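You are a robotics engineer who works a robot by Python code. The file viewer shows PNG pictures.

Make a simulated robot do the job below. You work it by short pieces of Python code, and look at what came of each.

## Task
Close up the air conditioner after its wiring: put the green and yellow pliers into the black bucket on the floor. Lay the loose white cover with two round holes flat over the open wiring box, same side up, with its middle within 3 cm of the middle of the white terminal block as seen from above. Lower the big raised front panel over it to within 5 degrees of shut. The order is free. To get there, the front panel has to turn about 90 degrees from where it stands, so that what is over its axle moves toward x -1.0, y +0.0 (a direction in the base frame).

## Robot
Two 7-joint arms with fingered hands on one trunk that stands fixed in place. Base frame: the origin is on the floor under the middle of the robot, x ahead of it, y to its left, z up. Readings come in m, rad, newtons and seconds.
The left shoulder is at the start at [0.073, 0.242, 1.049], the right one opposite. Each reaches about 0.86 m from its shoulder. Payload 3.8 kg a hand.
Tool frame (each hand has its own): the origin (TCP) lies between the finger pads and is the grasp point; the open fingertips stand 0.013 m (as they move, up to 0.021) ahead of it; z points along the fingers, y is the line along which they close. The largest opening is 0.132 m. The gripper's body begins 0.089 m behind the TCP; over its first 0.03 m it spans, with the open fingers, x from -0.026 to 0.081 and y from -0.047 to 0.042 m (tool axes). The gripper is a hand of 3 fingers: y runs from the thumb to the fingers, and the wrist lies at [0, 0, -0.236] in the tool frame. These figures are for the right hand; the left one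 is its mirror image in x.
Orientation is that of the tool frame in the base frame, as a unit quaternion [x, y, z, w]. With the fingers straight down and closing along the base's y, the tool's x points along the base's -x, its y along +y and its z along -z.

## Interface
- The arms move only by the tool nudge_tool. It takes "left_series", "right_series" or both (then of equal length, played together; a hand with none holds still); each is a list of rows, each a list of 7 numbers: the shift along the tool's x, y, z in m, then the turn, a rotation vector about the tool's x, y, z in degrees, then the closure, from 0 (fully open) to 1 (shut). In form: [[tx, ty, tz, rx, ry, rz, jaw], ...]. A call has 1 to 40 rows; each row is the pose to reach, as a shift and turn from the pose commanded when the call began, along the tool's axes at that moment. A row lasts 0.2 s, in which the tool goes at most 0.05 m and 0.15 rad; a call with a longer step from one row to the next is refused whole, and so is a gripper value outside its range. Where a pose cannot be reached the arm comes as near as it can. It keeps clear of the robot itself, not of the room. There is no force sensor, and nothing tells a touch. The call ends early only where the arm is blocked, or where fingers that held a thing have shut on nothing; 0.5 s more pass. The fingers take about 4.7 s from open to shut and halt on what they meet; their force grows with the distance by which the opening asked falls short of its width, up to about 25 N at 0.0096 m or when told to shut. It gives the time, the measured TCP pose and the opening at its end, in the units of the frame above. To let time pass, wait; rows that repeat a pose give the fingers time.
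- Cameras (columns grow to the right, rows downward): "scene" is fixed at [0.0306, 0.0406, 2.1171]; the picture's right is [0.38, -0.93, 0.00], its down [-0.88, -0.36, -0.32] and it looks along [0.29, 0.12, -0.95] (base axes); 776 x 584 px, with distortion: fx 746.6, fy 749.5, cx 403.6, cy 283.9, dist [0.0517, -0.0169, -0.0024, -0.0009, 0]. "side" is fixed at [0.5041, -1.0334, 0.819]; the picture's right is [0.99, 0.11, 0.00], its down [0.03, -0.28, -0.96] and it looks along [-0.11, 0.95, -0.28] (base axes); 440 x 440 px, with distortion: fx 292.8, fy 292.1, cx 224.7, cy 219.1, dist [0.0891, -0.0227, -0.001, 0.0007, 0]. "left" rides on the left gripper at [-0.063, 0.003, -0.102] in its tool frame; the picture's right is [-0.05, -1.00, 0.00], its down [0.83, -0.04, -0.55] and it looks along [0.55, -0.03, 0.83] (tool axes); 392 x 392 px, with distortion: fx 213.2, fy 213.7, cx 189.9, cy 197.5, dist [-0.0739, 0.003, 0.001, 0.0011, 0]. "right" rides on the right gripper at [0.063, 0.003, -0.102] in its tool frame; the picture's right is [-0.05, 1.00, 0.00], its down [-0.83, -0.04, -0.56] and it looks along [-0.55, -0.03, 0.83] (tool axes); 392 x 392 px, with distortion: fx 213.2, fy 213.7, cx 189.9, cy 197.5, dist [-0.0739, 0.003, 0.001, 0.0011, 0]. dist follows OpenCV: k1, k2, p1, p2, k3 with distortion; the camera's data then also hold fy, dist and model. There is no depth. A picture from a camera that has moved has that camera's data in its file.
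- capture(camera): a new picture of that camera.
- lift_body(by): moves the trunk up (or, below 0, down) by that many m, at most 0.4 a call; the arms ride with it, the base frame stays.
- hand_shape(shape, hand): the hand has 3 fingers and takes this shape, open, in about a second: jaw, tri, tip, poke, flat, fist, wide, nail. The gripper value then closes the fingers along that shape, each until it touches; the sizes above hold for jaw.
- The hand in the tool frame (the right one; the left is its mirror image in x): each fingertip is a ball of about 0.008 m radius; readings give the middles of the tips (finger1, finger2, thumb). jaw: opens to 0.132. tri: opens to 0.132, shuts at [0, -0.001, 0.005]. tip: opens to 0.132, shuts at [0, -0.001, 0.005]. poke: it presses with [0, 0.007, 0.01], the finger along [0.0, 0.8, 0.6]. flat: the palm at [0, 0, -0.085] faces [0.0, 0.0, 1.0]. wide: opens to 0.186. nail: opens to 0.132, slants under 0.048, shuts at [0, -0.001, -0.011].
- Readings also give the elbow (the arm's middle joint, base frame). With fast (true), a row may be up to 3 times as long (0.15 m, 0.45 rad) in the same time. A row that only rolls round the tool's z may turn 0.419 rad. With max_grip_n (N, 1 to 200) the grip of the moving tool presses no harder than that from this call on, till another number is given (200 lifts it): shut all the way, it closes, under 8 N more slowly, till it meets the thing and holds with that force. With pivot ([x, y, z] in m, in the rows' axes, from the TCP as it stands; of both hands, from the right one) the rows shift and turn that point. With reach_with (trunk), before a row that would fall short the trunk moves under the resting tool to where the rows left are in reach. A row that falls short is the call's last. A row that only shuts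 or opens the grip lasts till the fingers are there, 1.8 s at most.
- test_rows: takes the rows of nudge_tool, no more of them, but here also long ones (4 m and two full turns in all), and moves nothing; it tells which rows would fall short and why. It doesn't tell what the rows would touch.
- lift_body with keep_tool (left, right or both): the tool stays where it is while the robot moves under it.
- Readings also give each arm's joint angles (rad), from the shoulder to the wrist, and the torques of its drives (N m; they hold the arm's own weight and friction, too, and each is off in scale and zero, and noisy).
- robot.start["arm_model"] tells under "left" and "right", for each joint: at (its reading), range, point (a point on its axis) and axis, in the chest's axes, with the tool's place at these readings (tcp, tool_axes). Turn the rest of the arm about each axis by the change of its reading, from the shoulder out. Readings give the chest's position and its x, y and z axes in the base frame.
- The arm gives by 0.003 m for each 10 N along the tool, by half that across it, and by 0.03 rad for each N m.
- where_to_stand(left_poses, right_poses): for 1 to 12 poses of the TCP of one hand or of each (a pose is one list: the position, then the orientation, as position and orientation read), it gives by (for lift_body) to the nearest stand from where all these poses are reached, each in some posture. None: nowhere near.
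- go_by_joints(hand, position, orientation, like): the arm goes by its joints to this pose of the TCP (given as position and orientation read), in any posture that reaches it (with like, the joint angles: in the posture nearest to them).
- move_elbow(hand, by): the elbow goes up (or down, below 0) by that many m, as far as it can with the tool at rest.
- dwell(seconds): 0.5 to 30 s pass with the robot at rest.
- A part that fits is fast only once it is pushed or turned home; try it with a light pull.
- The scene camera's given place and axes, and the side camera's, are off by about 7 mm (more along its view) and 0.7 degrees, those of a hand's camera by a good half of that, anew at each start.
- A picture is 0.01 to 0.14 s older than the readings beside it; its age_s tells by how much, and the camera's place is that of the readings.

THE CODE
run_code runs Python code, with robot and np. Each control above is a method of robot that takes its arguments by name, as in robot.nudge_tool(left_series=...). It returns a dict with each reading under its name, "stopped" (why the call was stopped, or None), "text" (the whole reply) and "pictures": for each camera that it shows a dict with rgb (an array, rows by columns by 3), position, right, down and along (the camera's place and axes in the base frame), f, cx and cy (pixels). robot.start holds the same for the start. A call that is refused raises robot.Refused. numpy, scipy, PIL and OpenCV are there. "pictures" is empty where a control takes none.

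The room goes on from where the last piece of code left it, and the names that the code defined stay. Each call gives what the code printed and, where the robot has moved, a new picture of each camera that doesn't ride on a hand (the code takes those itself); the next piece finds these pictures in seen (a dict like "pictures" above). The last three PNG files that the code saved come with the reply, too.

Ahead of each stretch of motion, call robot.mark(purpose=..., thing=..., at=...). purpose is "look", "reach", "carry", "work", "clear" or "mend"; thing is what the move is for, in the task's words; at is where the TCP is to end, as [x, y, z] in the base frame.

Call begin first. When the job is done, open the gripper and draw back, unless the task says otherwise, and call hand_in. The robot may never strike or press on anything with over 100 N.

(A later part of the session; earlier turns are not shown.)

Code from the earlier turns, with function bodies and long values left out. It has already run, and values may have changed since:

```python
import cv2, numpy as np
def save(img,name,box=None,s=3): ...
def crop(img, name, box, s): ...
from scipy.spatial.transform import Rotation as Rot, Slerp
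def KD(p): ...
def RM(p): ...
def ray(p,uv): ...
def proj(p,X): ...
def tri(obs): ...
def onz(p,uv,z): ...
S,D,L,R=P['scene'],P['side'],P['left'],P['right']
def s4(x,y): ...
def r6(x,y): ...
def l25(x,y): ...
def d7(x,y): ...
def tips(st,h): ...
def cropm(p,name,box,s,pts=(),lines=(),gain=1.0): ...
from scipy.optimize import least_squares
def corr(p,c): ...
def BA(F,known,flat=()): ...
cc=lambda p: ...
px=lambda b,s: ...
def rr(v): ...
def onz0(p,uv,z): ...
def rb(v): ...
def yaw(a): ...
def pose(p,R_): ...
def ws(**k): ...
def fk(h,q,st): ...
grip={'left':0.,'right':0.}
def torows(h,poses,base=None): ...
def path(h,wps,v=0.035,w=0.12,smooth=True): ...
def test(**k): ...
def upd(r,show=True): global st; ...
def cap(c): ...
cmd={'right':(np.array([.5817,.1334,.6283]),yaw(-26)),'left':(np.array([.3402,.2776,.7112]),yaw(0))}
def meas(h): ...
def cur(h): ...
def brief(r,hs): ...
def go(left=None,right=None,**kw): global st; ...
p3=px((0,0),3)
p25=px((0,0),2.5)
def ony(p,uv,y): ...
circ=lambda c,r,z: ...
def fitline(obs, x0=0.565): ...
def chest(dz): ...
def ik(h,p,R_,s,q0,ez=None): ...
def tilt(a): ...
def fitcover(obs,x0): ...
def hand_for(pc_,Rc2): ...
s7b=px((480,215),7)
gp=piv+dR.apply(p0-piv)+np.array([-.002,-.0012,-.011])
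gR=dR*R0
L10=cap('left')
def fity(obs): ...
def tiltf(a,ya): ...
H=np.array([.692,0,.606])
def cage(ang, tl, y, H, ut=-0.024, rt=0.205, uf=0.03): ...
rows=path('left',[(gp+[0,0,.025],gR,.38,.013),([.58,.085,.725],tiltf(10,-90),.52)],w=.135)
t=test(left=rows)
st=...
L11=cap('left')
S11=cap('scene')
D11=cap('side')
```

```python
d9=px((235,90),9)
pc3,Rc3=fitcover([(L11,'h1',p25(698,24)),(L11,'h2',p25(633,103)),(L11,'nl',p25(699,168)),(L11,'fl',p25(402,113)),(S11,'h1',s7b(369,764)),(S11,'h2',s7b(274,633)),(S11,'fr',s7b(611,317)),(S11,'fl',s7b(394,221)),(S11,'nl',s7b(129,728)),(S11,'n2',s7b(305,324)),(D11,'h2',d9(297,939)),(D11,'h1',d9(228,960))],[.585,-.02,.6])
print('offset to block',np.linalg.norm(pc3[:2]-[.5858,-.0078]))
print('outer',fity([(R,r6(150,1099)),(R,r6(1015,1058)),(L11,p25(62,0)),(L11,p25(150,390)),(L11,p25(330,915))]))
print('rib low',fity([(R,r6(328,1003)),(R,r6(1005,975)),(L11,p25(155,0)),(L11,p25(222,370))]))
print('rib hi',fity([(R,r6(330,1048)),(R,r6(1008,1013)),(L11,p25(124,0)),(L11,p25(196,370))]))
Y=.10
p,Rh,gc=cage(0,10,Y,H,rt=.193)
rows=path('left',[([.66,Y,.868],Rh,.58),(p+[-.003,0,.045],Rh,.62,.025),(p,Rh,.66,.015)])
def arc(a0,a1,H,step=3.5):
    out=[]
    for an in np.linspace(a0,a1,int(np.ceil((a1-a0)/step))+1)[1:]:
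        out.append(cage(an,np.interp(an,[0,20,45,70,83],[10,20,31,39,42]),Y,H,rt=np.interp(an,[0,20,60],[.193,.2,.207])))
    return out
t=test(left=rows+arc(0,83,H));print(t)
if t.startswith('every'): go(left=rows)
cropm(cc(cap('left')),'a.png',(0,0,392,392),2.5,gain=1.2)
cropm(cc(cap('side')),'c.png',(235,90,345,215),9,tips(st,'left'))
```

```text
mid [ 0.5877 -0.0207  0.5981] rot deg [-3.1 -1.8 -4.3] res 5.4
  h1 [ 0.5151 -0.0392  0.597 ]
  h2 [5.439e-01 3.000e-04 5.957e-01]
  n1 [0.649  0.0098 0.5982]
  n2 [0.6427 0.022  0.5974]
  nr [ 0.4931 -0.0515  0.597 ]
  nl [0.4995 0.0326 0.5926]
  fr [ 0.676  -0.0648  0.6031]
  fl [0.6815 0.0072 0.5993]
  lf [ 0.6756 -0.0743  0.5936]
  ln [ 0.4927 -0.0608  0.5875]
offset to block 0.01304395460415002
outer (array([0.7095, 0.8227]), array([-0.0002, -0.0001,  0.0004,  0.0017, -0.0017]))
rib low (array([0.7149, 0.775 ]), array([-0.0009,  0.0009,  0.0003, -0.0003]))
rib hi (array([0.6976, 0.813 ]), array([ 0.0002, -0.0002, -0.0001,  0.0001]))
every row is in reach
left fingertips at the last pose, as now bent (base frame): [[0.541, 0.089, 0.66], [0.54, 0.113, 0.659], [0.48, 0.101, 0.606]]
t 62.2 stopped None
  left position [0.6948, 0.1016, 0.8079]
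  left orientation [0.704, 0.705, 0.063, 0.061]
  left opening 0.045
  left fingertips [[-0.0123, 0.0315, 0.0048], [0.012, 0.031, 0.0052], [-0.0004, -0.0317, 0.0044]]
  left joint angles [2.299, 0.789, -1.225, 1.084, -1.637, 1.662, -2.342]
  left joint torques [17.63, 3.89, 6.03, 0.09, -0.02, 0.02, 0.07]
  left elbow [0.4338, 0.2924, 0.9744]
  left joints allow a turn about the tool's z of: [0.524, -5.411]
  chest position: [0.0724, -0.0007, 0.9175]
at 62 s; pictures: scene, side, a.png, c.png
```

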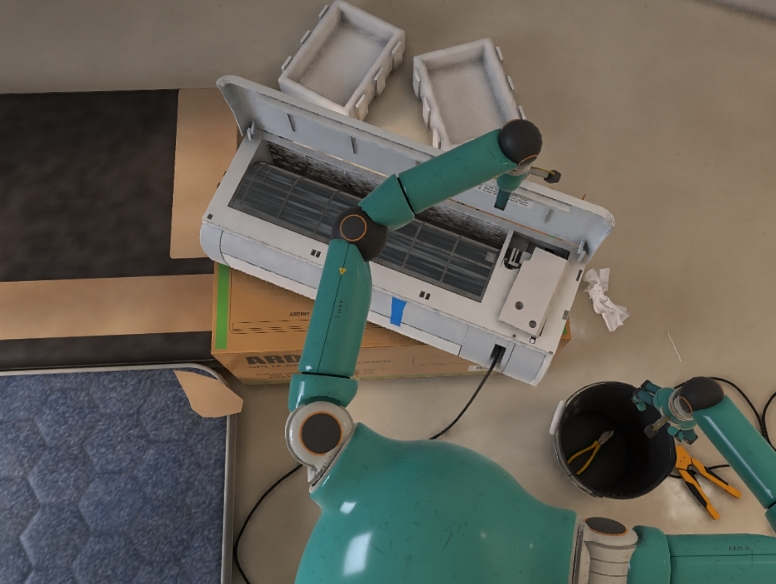

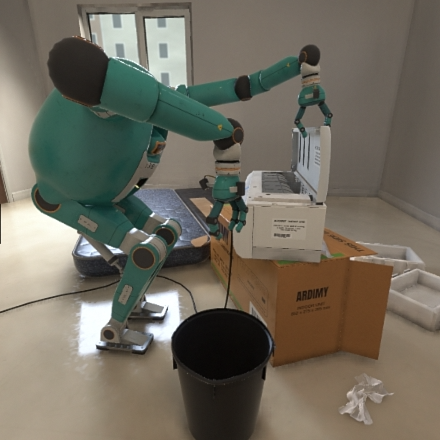

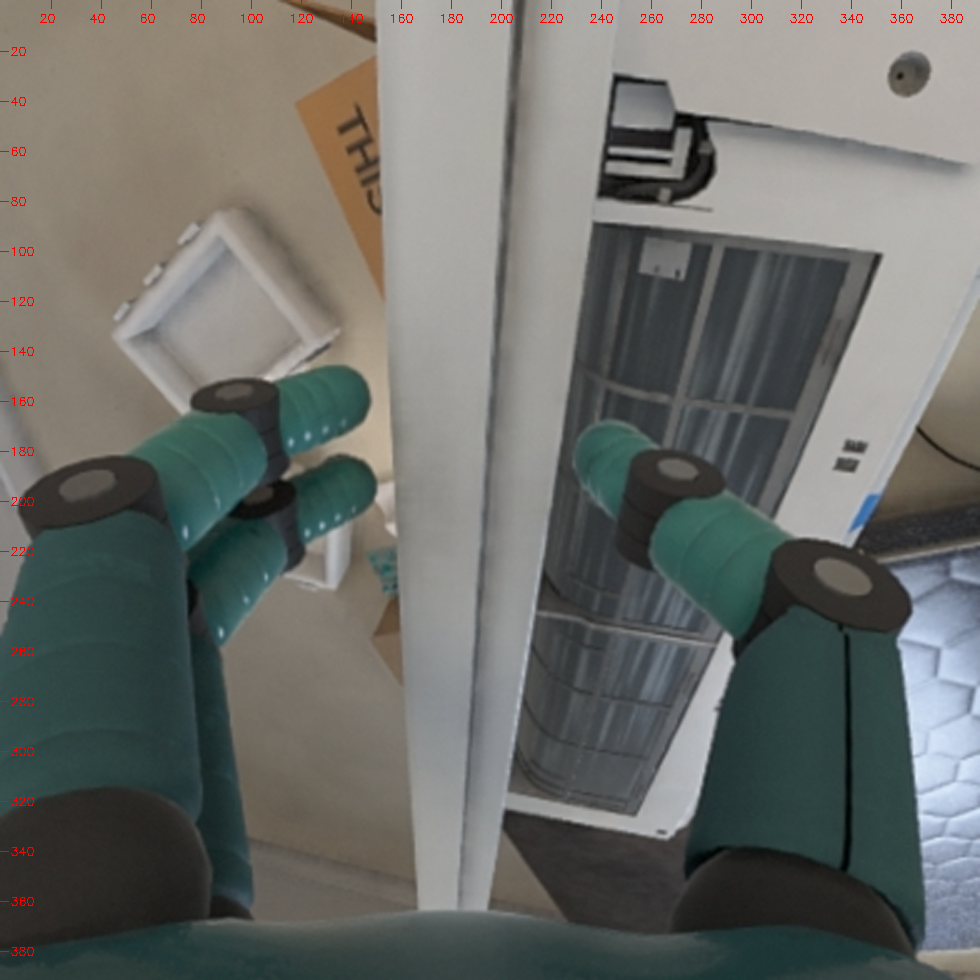

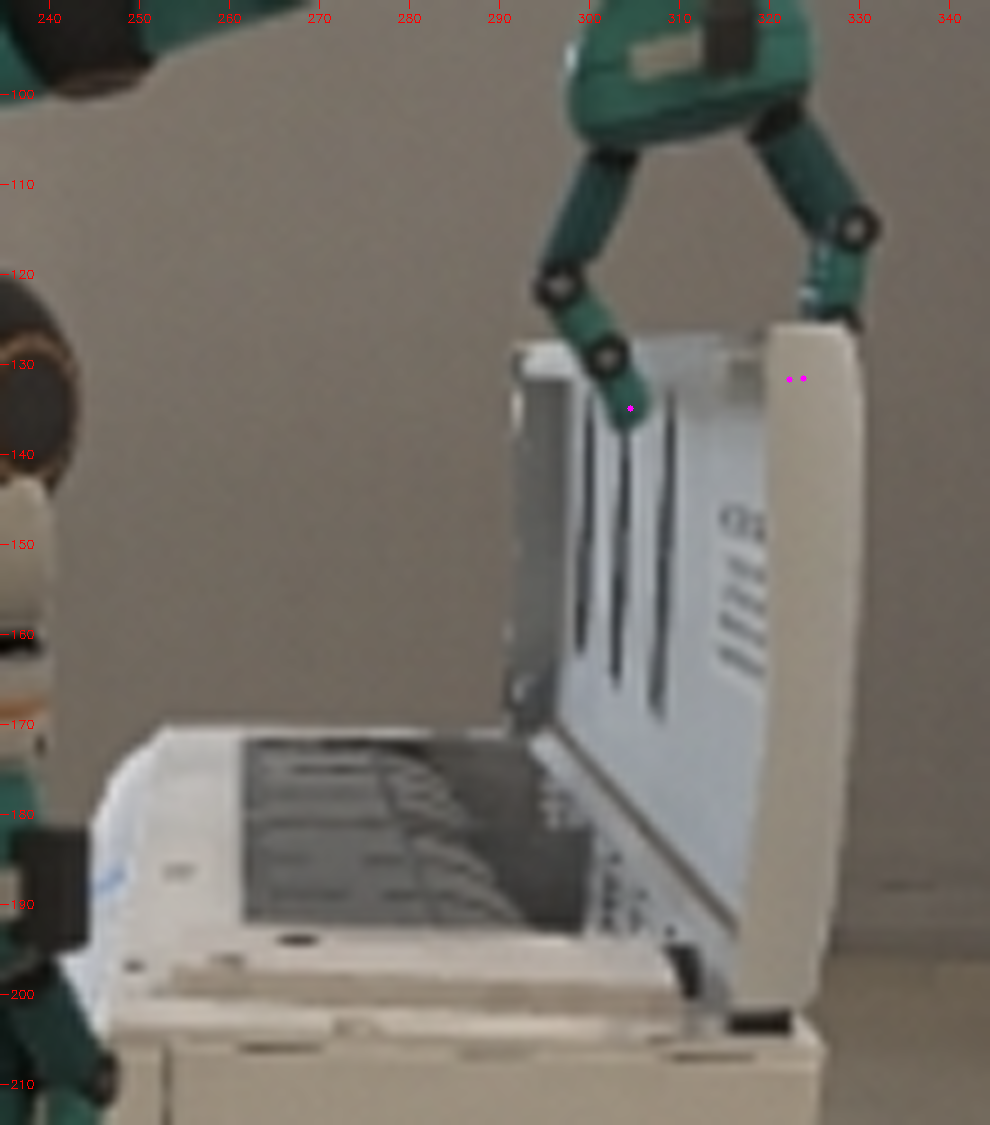

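```python
pc3,Rc3=fitcover([(L10,'h1',p3(718,728)),(L10,'h2',p3(553,649)),(L10,'n1',p3(430,60)),(L10,'n2',p3(355,115)),(S11,'h1',s7b(369,764)),(S11,'h2',s7b(274,633)),(S11,'fr',s7b(611,317)),(S11,'fl',s7b(394,221)),(S11,'nl',s7b(129,728)),(S11,'n2',s7b(305,324)),(D11,'h2',d9(297,939)),(D11,'h1',d9(228,960)),(D11,'fr',d9(672,987)),(D11,'nr',d9(175,970))],[.585,-.02,.6])
if np.degrees(np.arccos(Rc3.apply([0,0,1])[2]))<3:
    robot.mark(purpose='work',thing='big raised front panel',at=[.49,.1,.61])
    rows=arc(0,48,H,3.2)
    rows[0]=(rows[0][0],rows[0][1],.69)
    go(left=rows)
    D12=cap('side')
    cropm(cc(cap('left')),'a.png',(0,0,392,392),2.5,gain=1.2)
    prof=np.array([[.6761,-.105,.8267],[.6988,-.105,.8263],[.7084,-.105,.7944],[.7156,-.105,.7031],[.7143,-.105,.6049],[.6869,-.105,.6019],[.6856,-.105,.7029],[.6761,-.105,.8267]])
    rotp=lambda a,H:H+Rot.from_euler('y',-a,degrees=True).apply(prof-H)
    cropm(cc(D12),'c.png',(235,100,345,215),9,tips(st,'left'),lines=[rotp(48,H)])
```

```text
mid [ 0.5829 -0.0241  0.6011] rot deg [-0.4  0.2 -2.3] res 2.0
  h1 [ 0.511  -0.045   0.6015]
  h2 [ 0.5385 -0.0045  0.6012]
  n1 [0.6432 0.0085 0.6006]
  n2 [0.6365 0.0205 0.6006]
  nr [ 0.4894 -0.058   0.6017]
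  nl [0.4929 0.0263 0.6011]
  fr [ 0.6728 -0.0653  0.601 ]
  fl [0.6758 0.0069 0.6005]
  lf [ 0.6724 -0.0744  0.5911]
  ln [ 0.489  -0.0668  0.5918]
t 65.8 stopped None
  left position [0.5458, 0.1018, 0.7463]
  left orientation [0.679, 0.68, 0.194, 0.195]
  left opening 0.0403
  left fingertips [[-0.0113, 0.0268, 0.0047], [0.0121, 0.0273, 0.0053], [-0.0005, -0.0288, 0.004]]
  left joint angles [2.108, 1.11, -1.253, 2.215, -2.033, 1.576, -1.553]
  left joint torques [12.99, 2.95, 6.63, -0.44, -0.75, 0.01, 0.08]
  left elbow [0.3956, 0.3982, 0.9468]
  left joints allow a turn about the tool's z of: [1.571, -4.712]
  chest position: [0.0724, -0.0007, 0.9175]
at 66 s; pictures: scene, side, a.png, c.png
```

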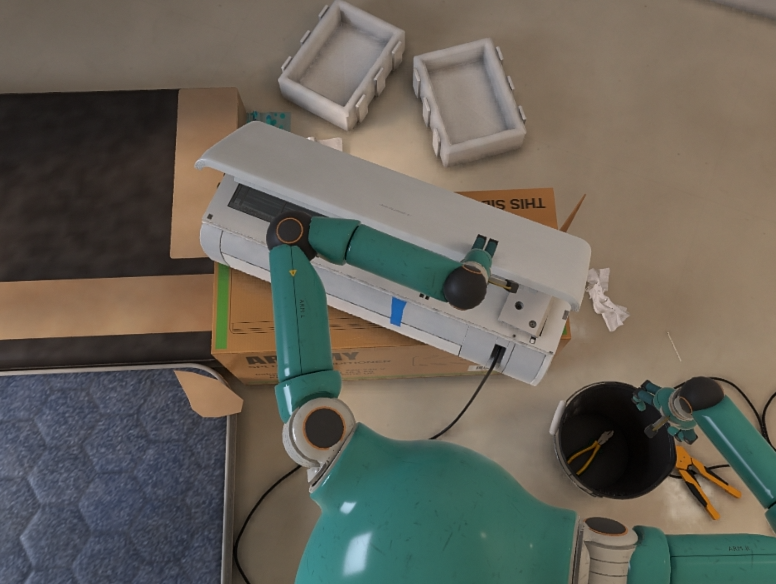

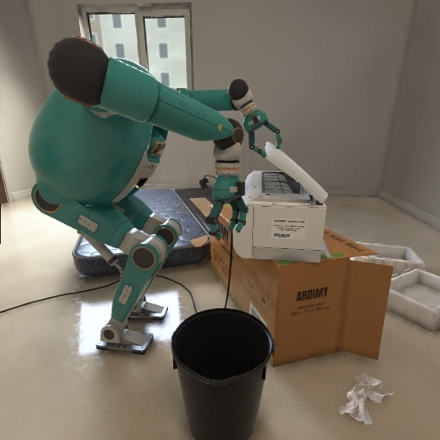

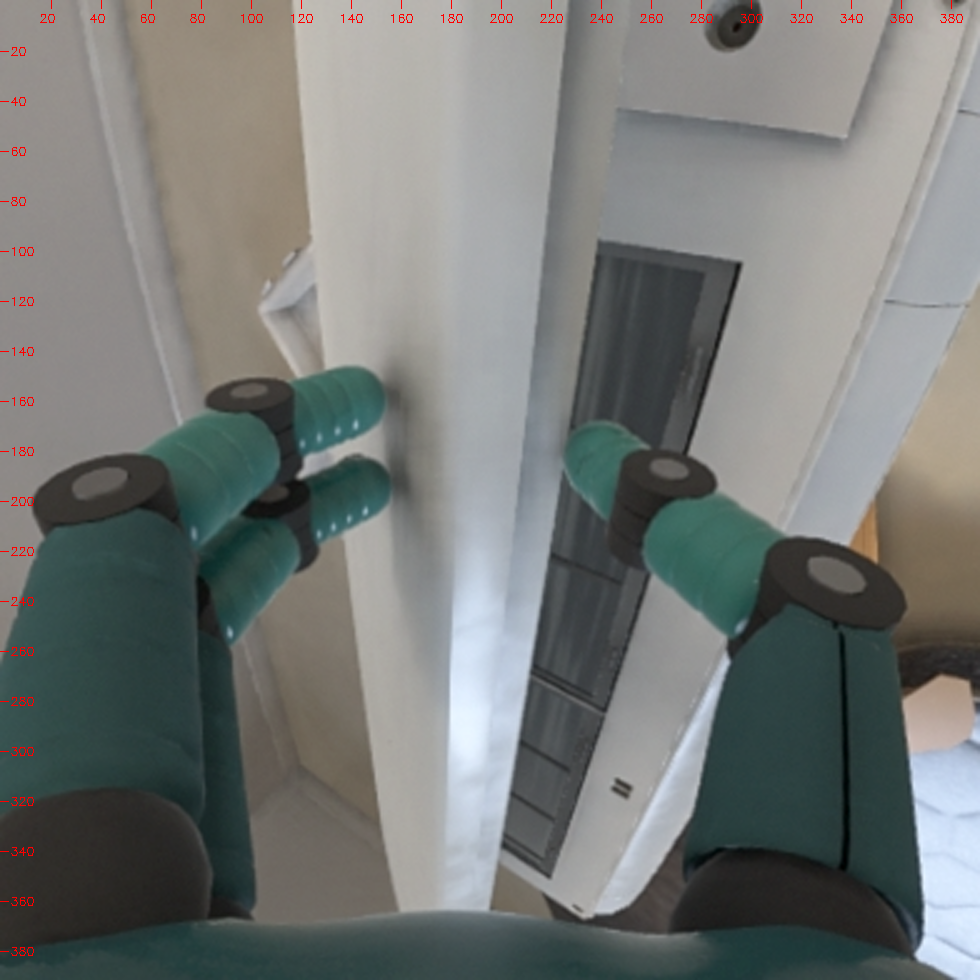

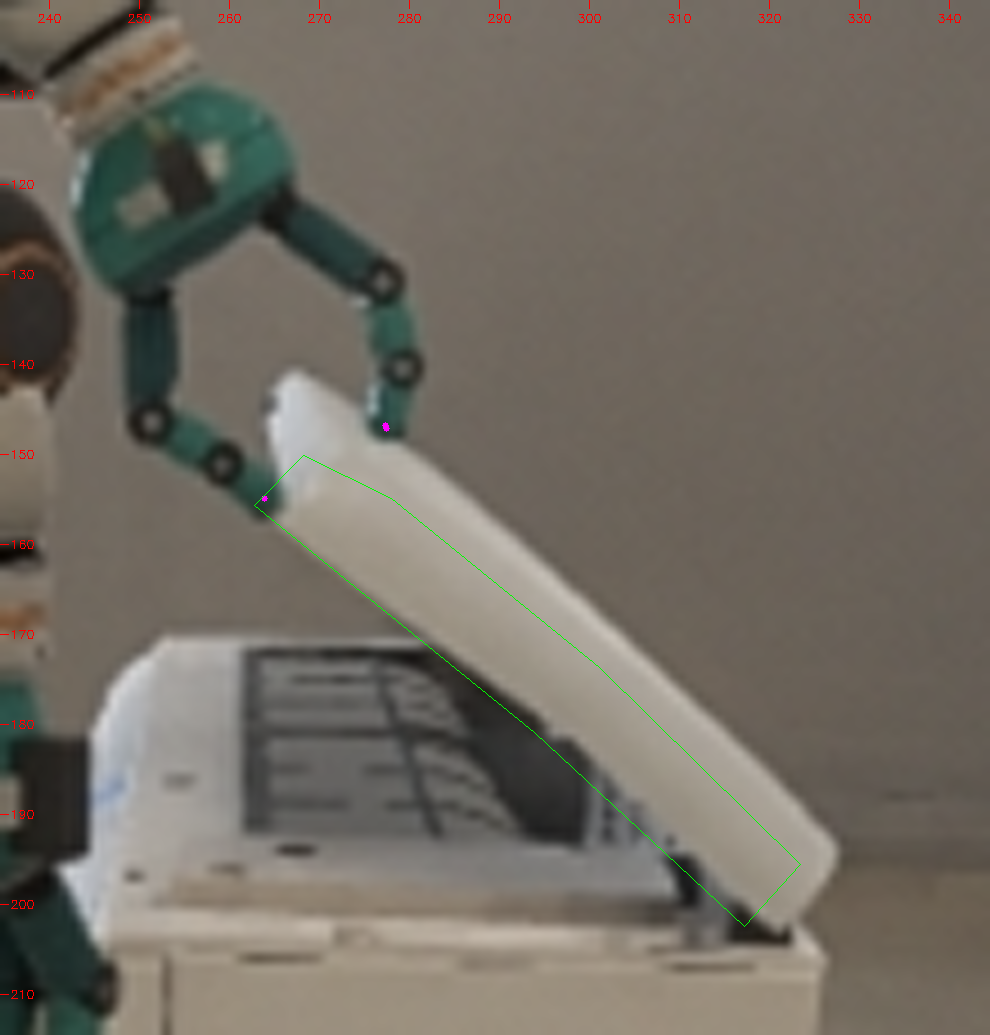

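```python
e9=px((235,100),9)
obs=[(4,e9(840,851)),(5,e9(783,930)),(0,e9(275,512))]
o=least_squares(lambda v:np.concatenate([proj(cc(D12),rotp(v[2],np.array([v[0],0,v[1]]))[i])[0]-u for i,u in obs]),[.695,.62,47]);print(o.x,o.fun.round(1))
H2=np.array([o.x[0],0,o.x[1]]); a0=o.x[2]
tp=Rot.from_euler('y',a0,degrees=True).apply(tips(st,'left')-H2);print(tp.round(4))
print(rotp(90,H2).round(3))
uf=tp[:2,0].mean(); ut=tp[2,0]
rows=[]
for an in np.linspace(a0,83,13)[1:]:
    rows.append(cage(an,np.interp(an,[a0,70,83],[32,41,45]),Y,H2,ut=ut,uf=uf,rt=np.interp(an,[a0,65],[tp[2,2],.197])))
t=test(left=rows);print(t,rows[-1][0],rows[-1][2])
if t.startswith('every') and abs(H2[2]-.622)<.008 and abs(H2[0]-.695)<.008:
    go(left=rows)
    D13=cap('side')
    cropm(cc(cap('left')),'a.png',(0,0,392,392),2.5,gain=1.2)
    cropm(cc(D13),'c.png',(225,140,345,225),9,tips(st,'left'),lines=[rotp(83,H2)])
```

```text
[ 0.69575537  0.62046752 49.79781641] [-0.3  0.7 -0.  -1.   0.4  0.3]
[[ 0.0234  0.0905  0.1831]
 [ 0.0237  0.1139  0.1823]
 [-0.0293  0.1012  0.2008]]
[[ 0.49  -0.105  0.601]
 [ 0.49  -0.105  0.624]
 [ 0.522 -0.105  0.633]
 [ 0.613 -0.105  0.64 ]
 [ 0.711 -0.105  0.639]
 [ 0.714 -0.105  0.612]
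 [ 0.613 -0.105  0.61 ]
 [ 0.49  -0.105  0.601]]
every row is in reach
left fingertips at the last pose, as now bent (base frame): [[0.541, 0.089, 0.66], [0.54, 0.113, 0.66], [0.5, 0.101, 0.621]] [0.51788821 0.1        0.6429711 ] 0.620674003776785
t 68.6 stopped None
  left position [0.5189, 0.1018, 0.6437]
  left orientation [0.653, 0.654, 0.273, 0.269]
  left opening 0.0526
  left fingertips [[-0.0125, 0.0322, 0.0053], [0.012, 0.0327, 0.0053], [-0.0008, -0.0362, 0.0039]]
  left joint angles [1.878, 1.012, -1.51, 2.374, -2.669, 1.637, -1.274]
  left joint torques [12.72, 3.71, 6.5, 1.14, -1.05, 0.7, 0.07]
  left elbow [0.3996, 0.3905, 0.8689]
  left joints allow a turn about the tool's z of: [2.618, -4.712]
  chest position: [0.0723, -0.0007, 0.9178]
at 69 s; pictures: scene, side, a.png, c.png
```

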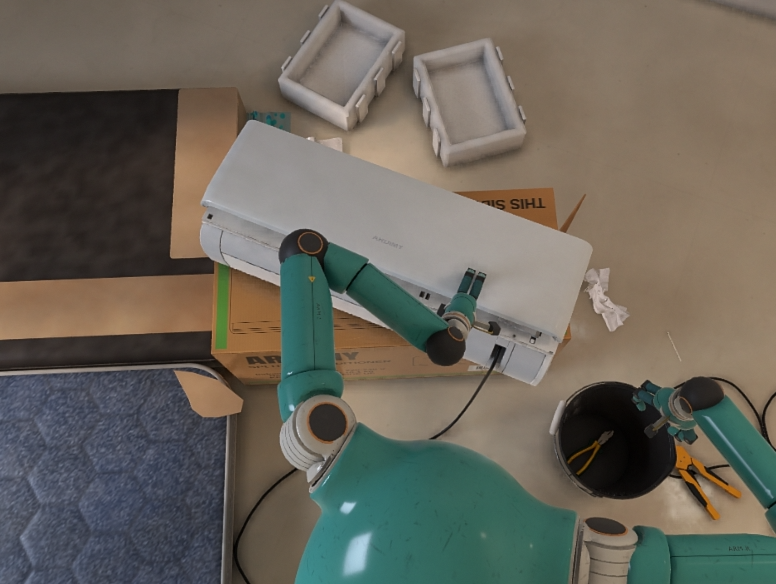

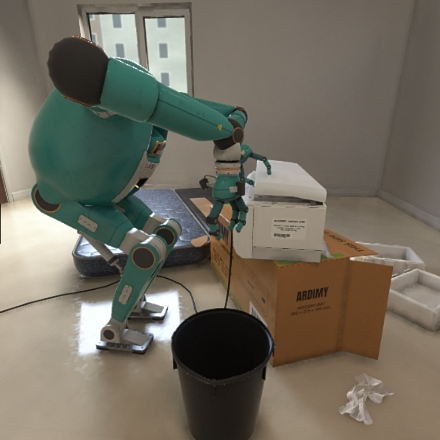

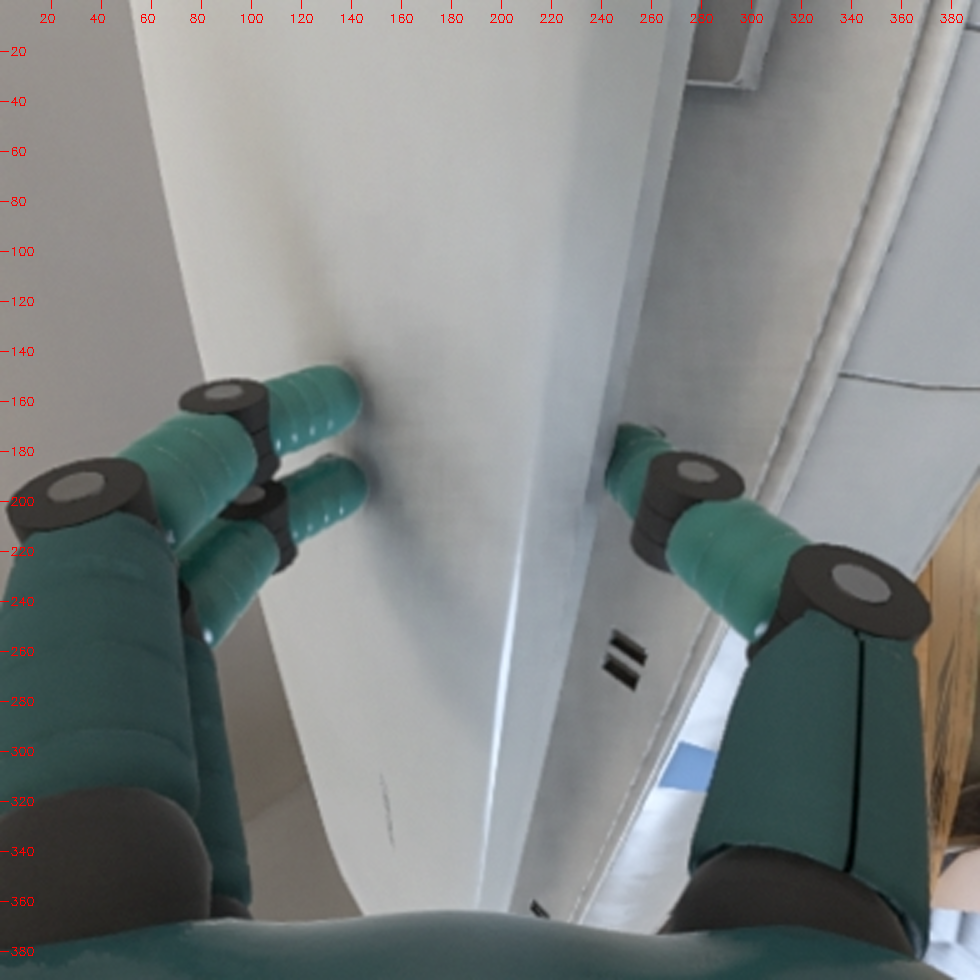

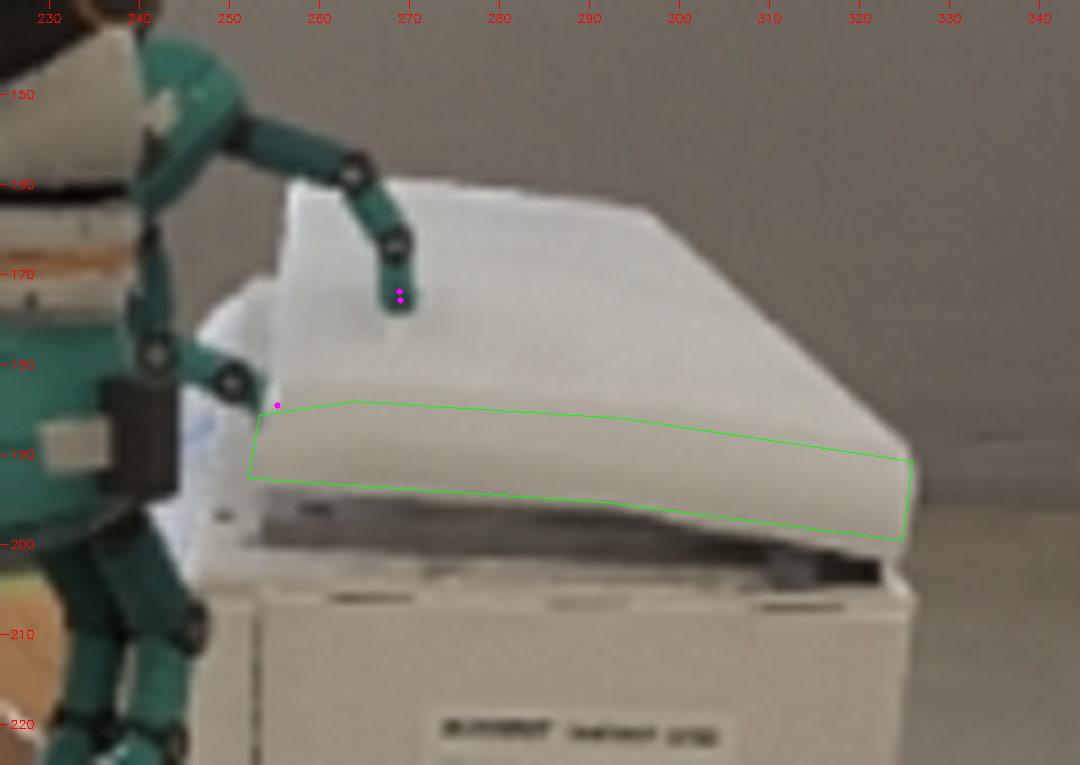

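```python
TL=tips(st,'left');print(TL)
def fromtips(f,t):
    f=np.array([f[0],Y,f[1]]);t=np.array([t[0],Y,t[1]]);v=f-t;d=np.linalg.norm(v)
    Rh=tiltf(np.degrees(np.arctan2(v[2],v[0])),-90)
    return t-Rh.apply([0,-d/2-.001,.0045]),Rh,1-(d-.017)/.132
f0=np.array([.5435,.6625]);t0=np.array([.4965,.6152])
rows=[]
for s in np.linspace(0,1,6)[1:]: rows.append(fromtips(f0+s*(np.array([.5425,.658])-f0),t0+s*(np.array([.472,.612])-t0)))
for s in np.linspace(0,1,5)[1:]: rows.append(fromtips(np.array([.5425,.658])+s*np.array([-.003,-.0135]),np.array([.472,.612])+s*np.array([-.008,-.003])))
t=test(left=rows);print(t)
if t.startswith('every'): go(left=rows)
print(tips(st,'left'),cmd['left'][0])
D14=cap('side')
cropm(cc(cap('left')),'a.png',(0,0,392,392),2.5,gain=1.2)
cropm(cc(D14),'c.png',(225,140,345,225),9,tips(st,'left'),lines=[rotp(90,H2)])
```

```text
[[0.54544441 0.08930307 0.66268423]
 [0.54571263 0.11380222 0.66315276]
 [0.49608621 0.10105363 0.61532283]]
every row is in reach
left fingertips at the last pose, as now bent (base frame): [[0.533, 0.089, 0.642], [0.533, 0.113, 0.642], [0.47, 0.101, 0.614]]
t 70.7 stopped None
  left position [0.5009, 0.1004, 0.6336]
  left orientation [0.689, 0.691, 0.157, 0.154]
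  left opening 0.0665
  left fingertips [[-0.0121, 0.0412, 0.0047], [0.0114, 0.0415, 0.0057], [0.0007, -0.043, 0.0042]]
  left joint angles [1.943, 1.052, -1.41, 2.26, -2.194, 1.494, -1.426]
  left joint torques [12.3, 3.03, 5.98, 0.95, -0.16, 0.03, -0.01]
  left elbow [0.3974, 0.3975, 0.8911]
  left joints allow a turn about the tool's z of: [2.094, -4.887]
  chest position: [0.0723, -0.0008, 0.9179]
[[0.54017782 0.08839776 0.64698427]
 [0.54079102 0.11190276 0.64629226]
 [0.46385574 0.10104146 0.61136396]] [0.50074017 0.1        0.6312478 ]
at 71 s; pictures: scene, side, a.png, c.png
```

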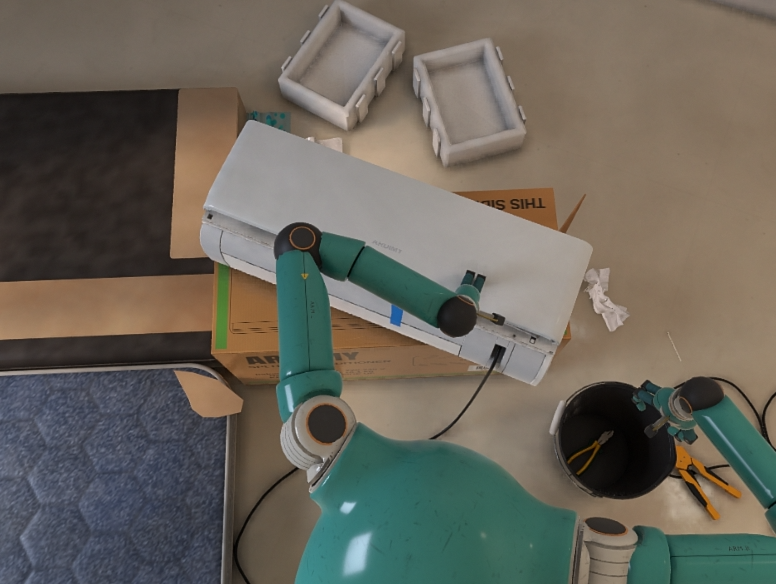

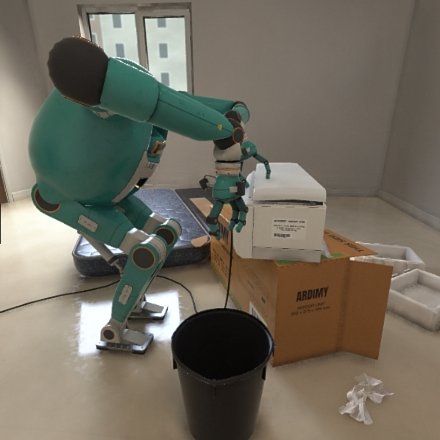

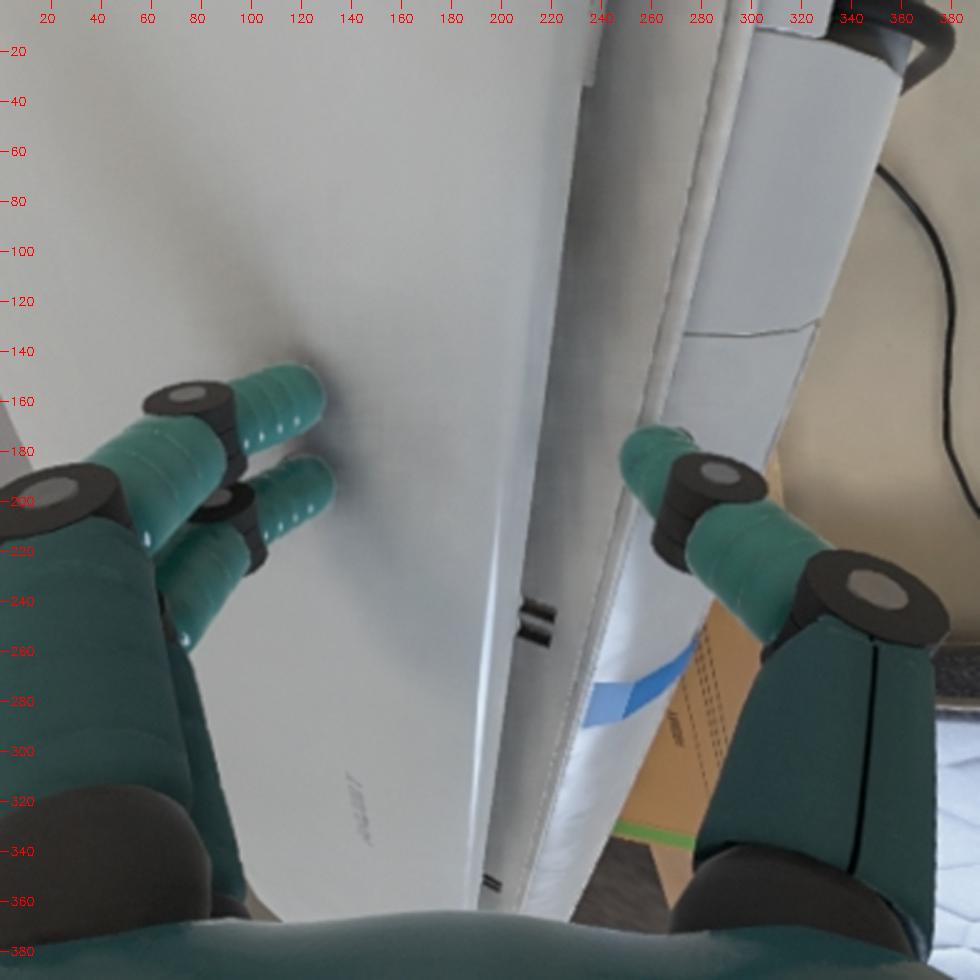

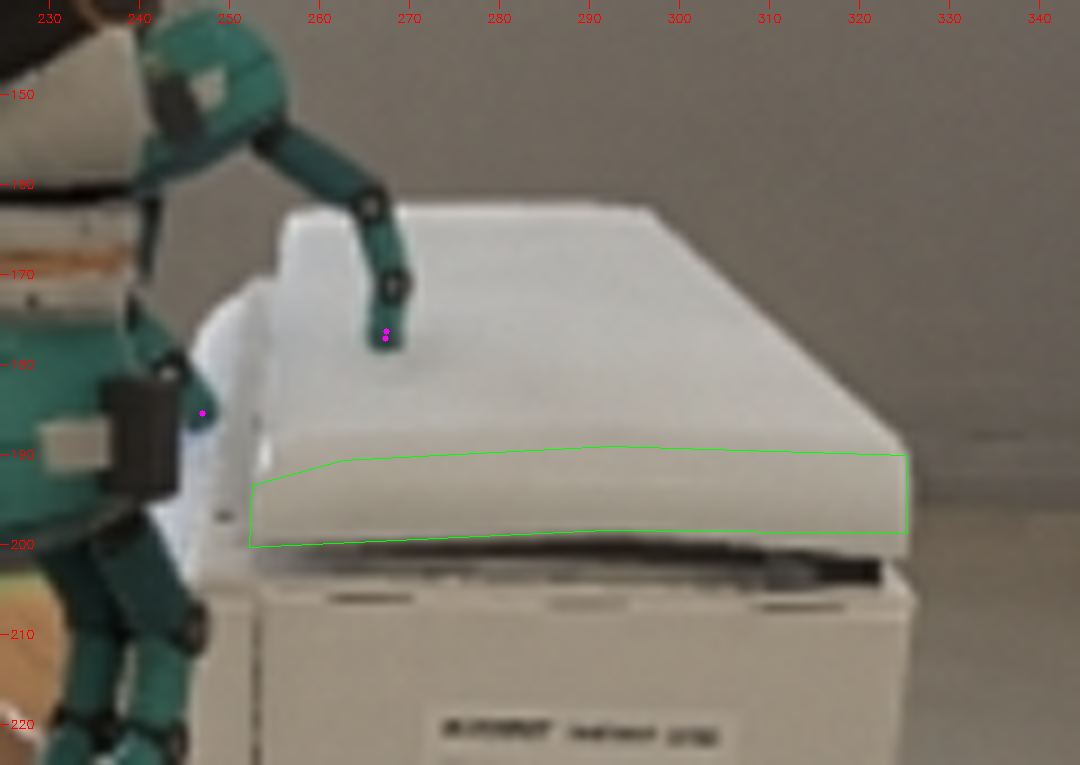

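```python
p0,R0=cmd['left']
go(left=path('left',[(p0+[0,0,-.005],R0,grip['left'],.0025)]))
print(tips(st,'left'),cmd['left'][0])
D15=cap('side')
cropm(cc(cap('left')),'a.png',(0,0,392,392),2.5,gain=1.2)
cropm(cc(D15),'c.png',(225,140,345,225),9,tips(st,'left'),lines=[rotp(90,H2)])
```

```text
t 71.8 stopped None
  left position [0.5005, 0.1016, 0.6323]
  left orientation [0.687, 0.691, 0.16, 0.16]
  left opening 0.0679
  left fingertips [[-0.012, 0.0418, 0.0057], [0.0117, 0.0416, 0.0051], [0.0007, -0.043, 0.0042]]
  left joint angles [1.934, 1.049, -1.415, 2.267, -2.22, 1.496, -1.412]
  left joint torques [9.64, 2.5, 4.02, 0.34, 0.18, -0.27, -0.03]
  left elbow [0.3976, 0.396, 0.8882]
  left joints allow a turn about the tool's z of: [2.269, -4.887]
  chest position: [0.0706, 0.0007, 0.9183]
[[0.54059973 0.08983774 0.64561881]
 [0.54002525 0.11353549 0.64603895]
 [0.463748   0.1020685  0.60957994]] [0.50074017 0.1        0.6262478 ]
at 72 s; pictures: scene, side, a.png, c.png
```

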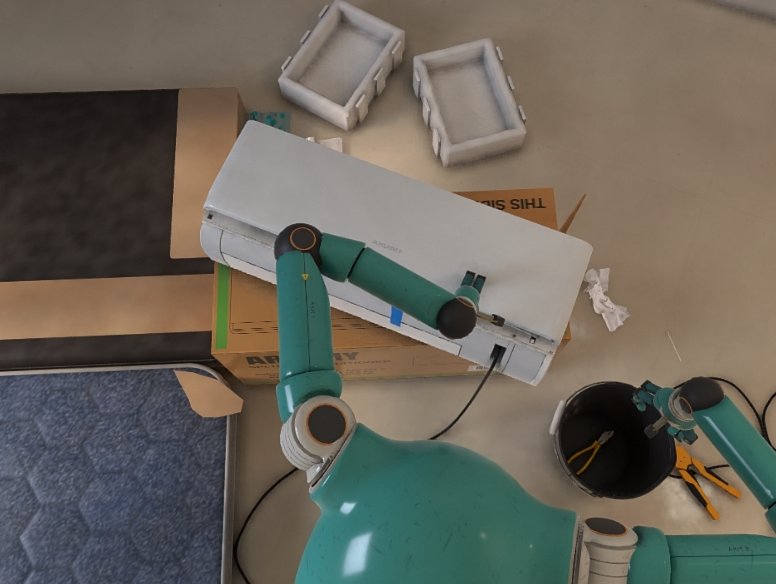

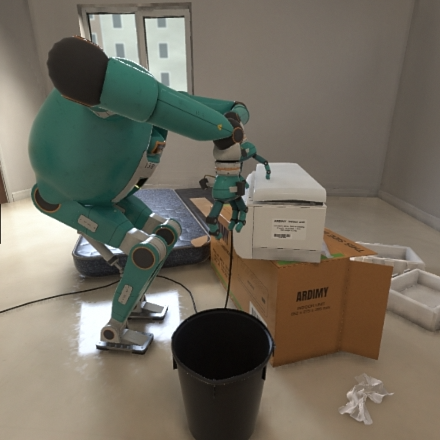

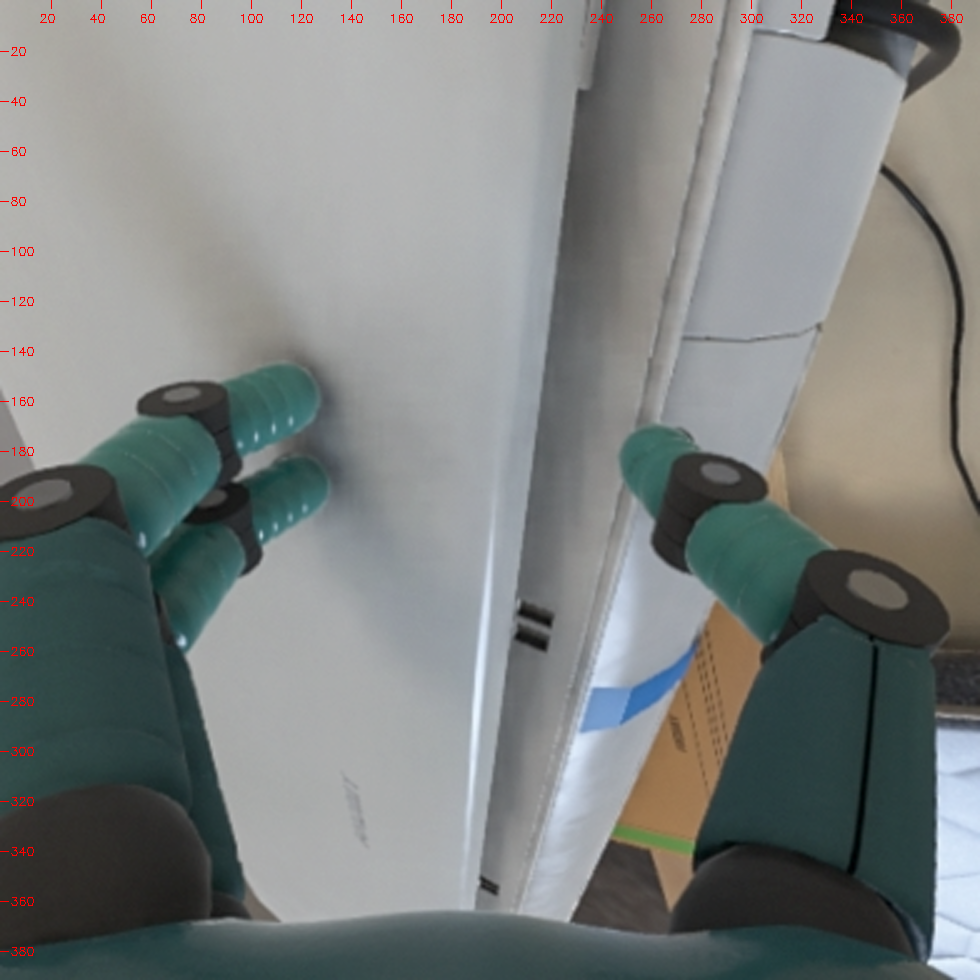

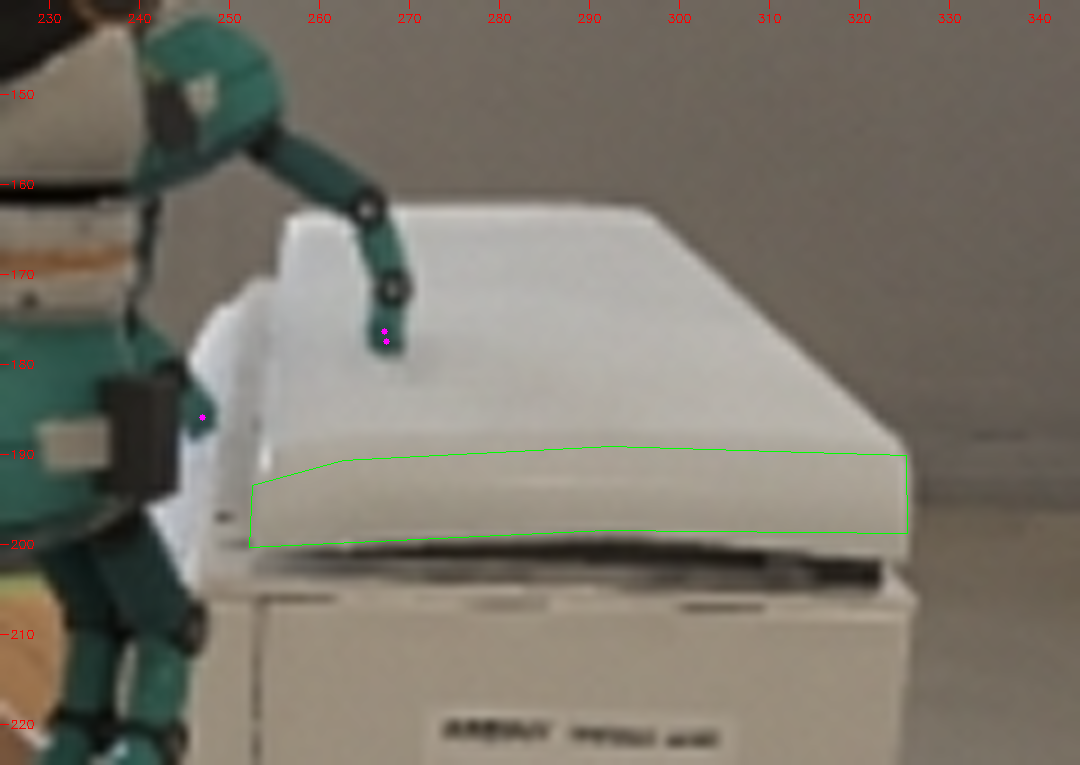

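```python
p0,R0=cmd['left']
robot.mark(purpose='clear',thing='big raised front panel',at=[.43,.11,.78])
rows=path('left',[(p0+[-.003,0,.035],R0,grip['left'],.018),([.43,.11,.78],tiltf(8,-90),0.,.022)])
pr,Rr=cmd['right']; rr_=[(pr,Rr,g_) for g_ in np.linspace(grip['right'],0,len(rows)+1)[1:]]
t=test(left=rows);print(t)
if t.startswith('every'): go(left=rows,right=rr_)
D16=cap('side');S16=cap('scene')
cropm(cc(cap('left')),'a.png',(0,0,392,392),2.5,gain=1.2)
cropm(cc(S16),'b.png',(470,215,700,510),4,gain=1.3)
cropm(cc(D16),'c.png',(225,140,345,225),9,lines=[rotp(90,H2)])
```

```text
every row is in reach
left fingertips at the last pose, as now bent (base frame): [[0.472, 0.099, 0.782], [0.472, 0.123, 0.782], [0.388, 0.111, 0.771]]
t 74.1 stopped None
  left position [0.4306, 0.1107, 0.7821]
  left orientation [0.705, 0.705, 0.051, 0.047]
  left opening 0.1306
  left fingertips [[-0.0122, 0.0743, 0.0048], [0.0128, 0.0739, 0.0048], [0.0, -0.0736, 0.0045]]
  left joint angles [2.227, 1.161, -1.141, 2.258, -1.417, 1.674, -1.525]
  left joint torques [11.51, 1.57, 5.76, -1.48, -0.19, 0.09, 0.02]
  left elbow [0.386, 0.4067, 0.9804]
  right position [0.4335, -0.3456, 0.5685]
  right orientation [0.234, 0.972, 0.001, -0.002]
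  right opening 0.1306
  right fingertips [[0.0122, 0.0744, 0.0047], [-0.0123, 0.0737, 0.0046], [0.0005, -0.0749, 0.0041]]
  right joint angles [1.096, 1.621, -0.745, 2.117, 1.4, -1.276, -0.244]
  right joint torques [7.31, 13.27, 5.74, 0.78, 0.04, 0.06, -0.07]
  right elbow [0.2231, -0.539, 0.8951]
  left joints allow a turn about the tool's z of: [1.396, -4.538]
  right joints allow a turn about the tool's z of: [3.316, -2.618]
  chest position: [0.0723, 0.0005, 0.9168]
at 74 s; pictures: scene, side, a.png, b.png, c.png
```

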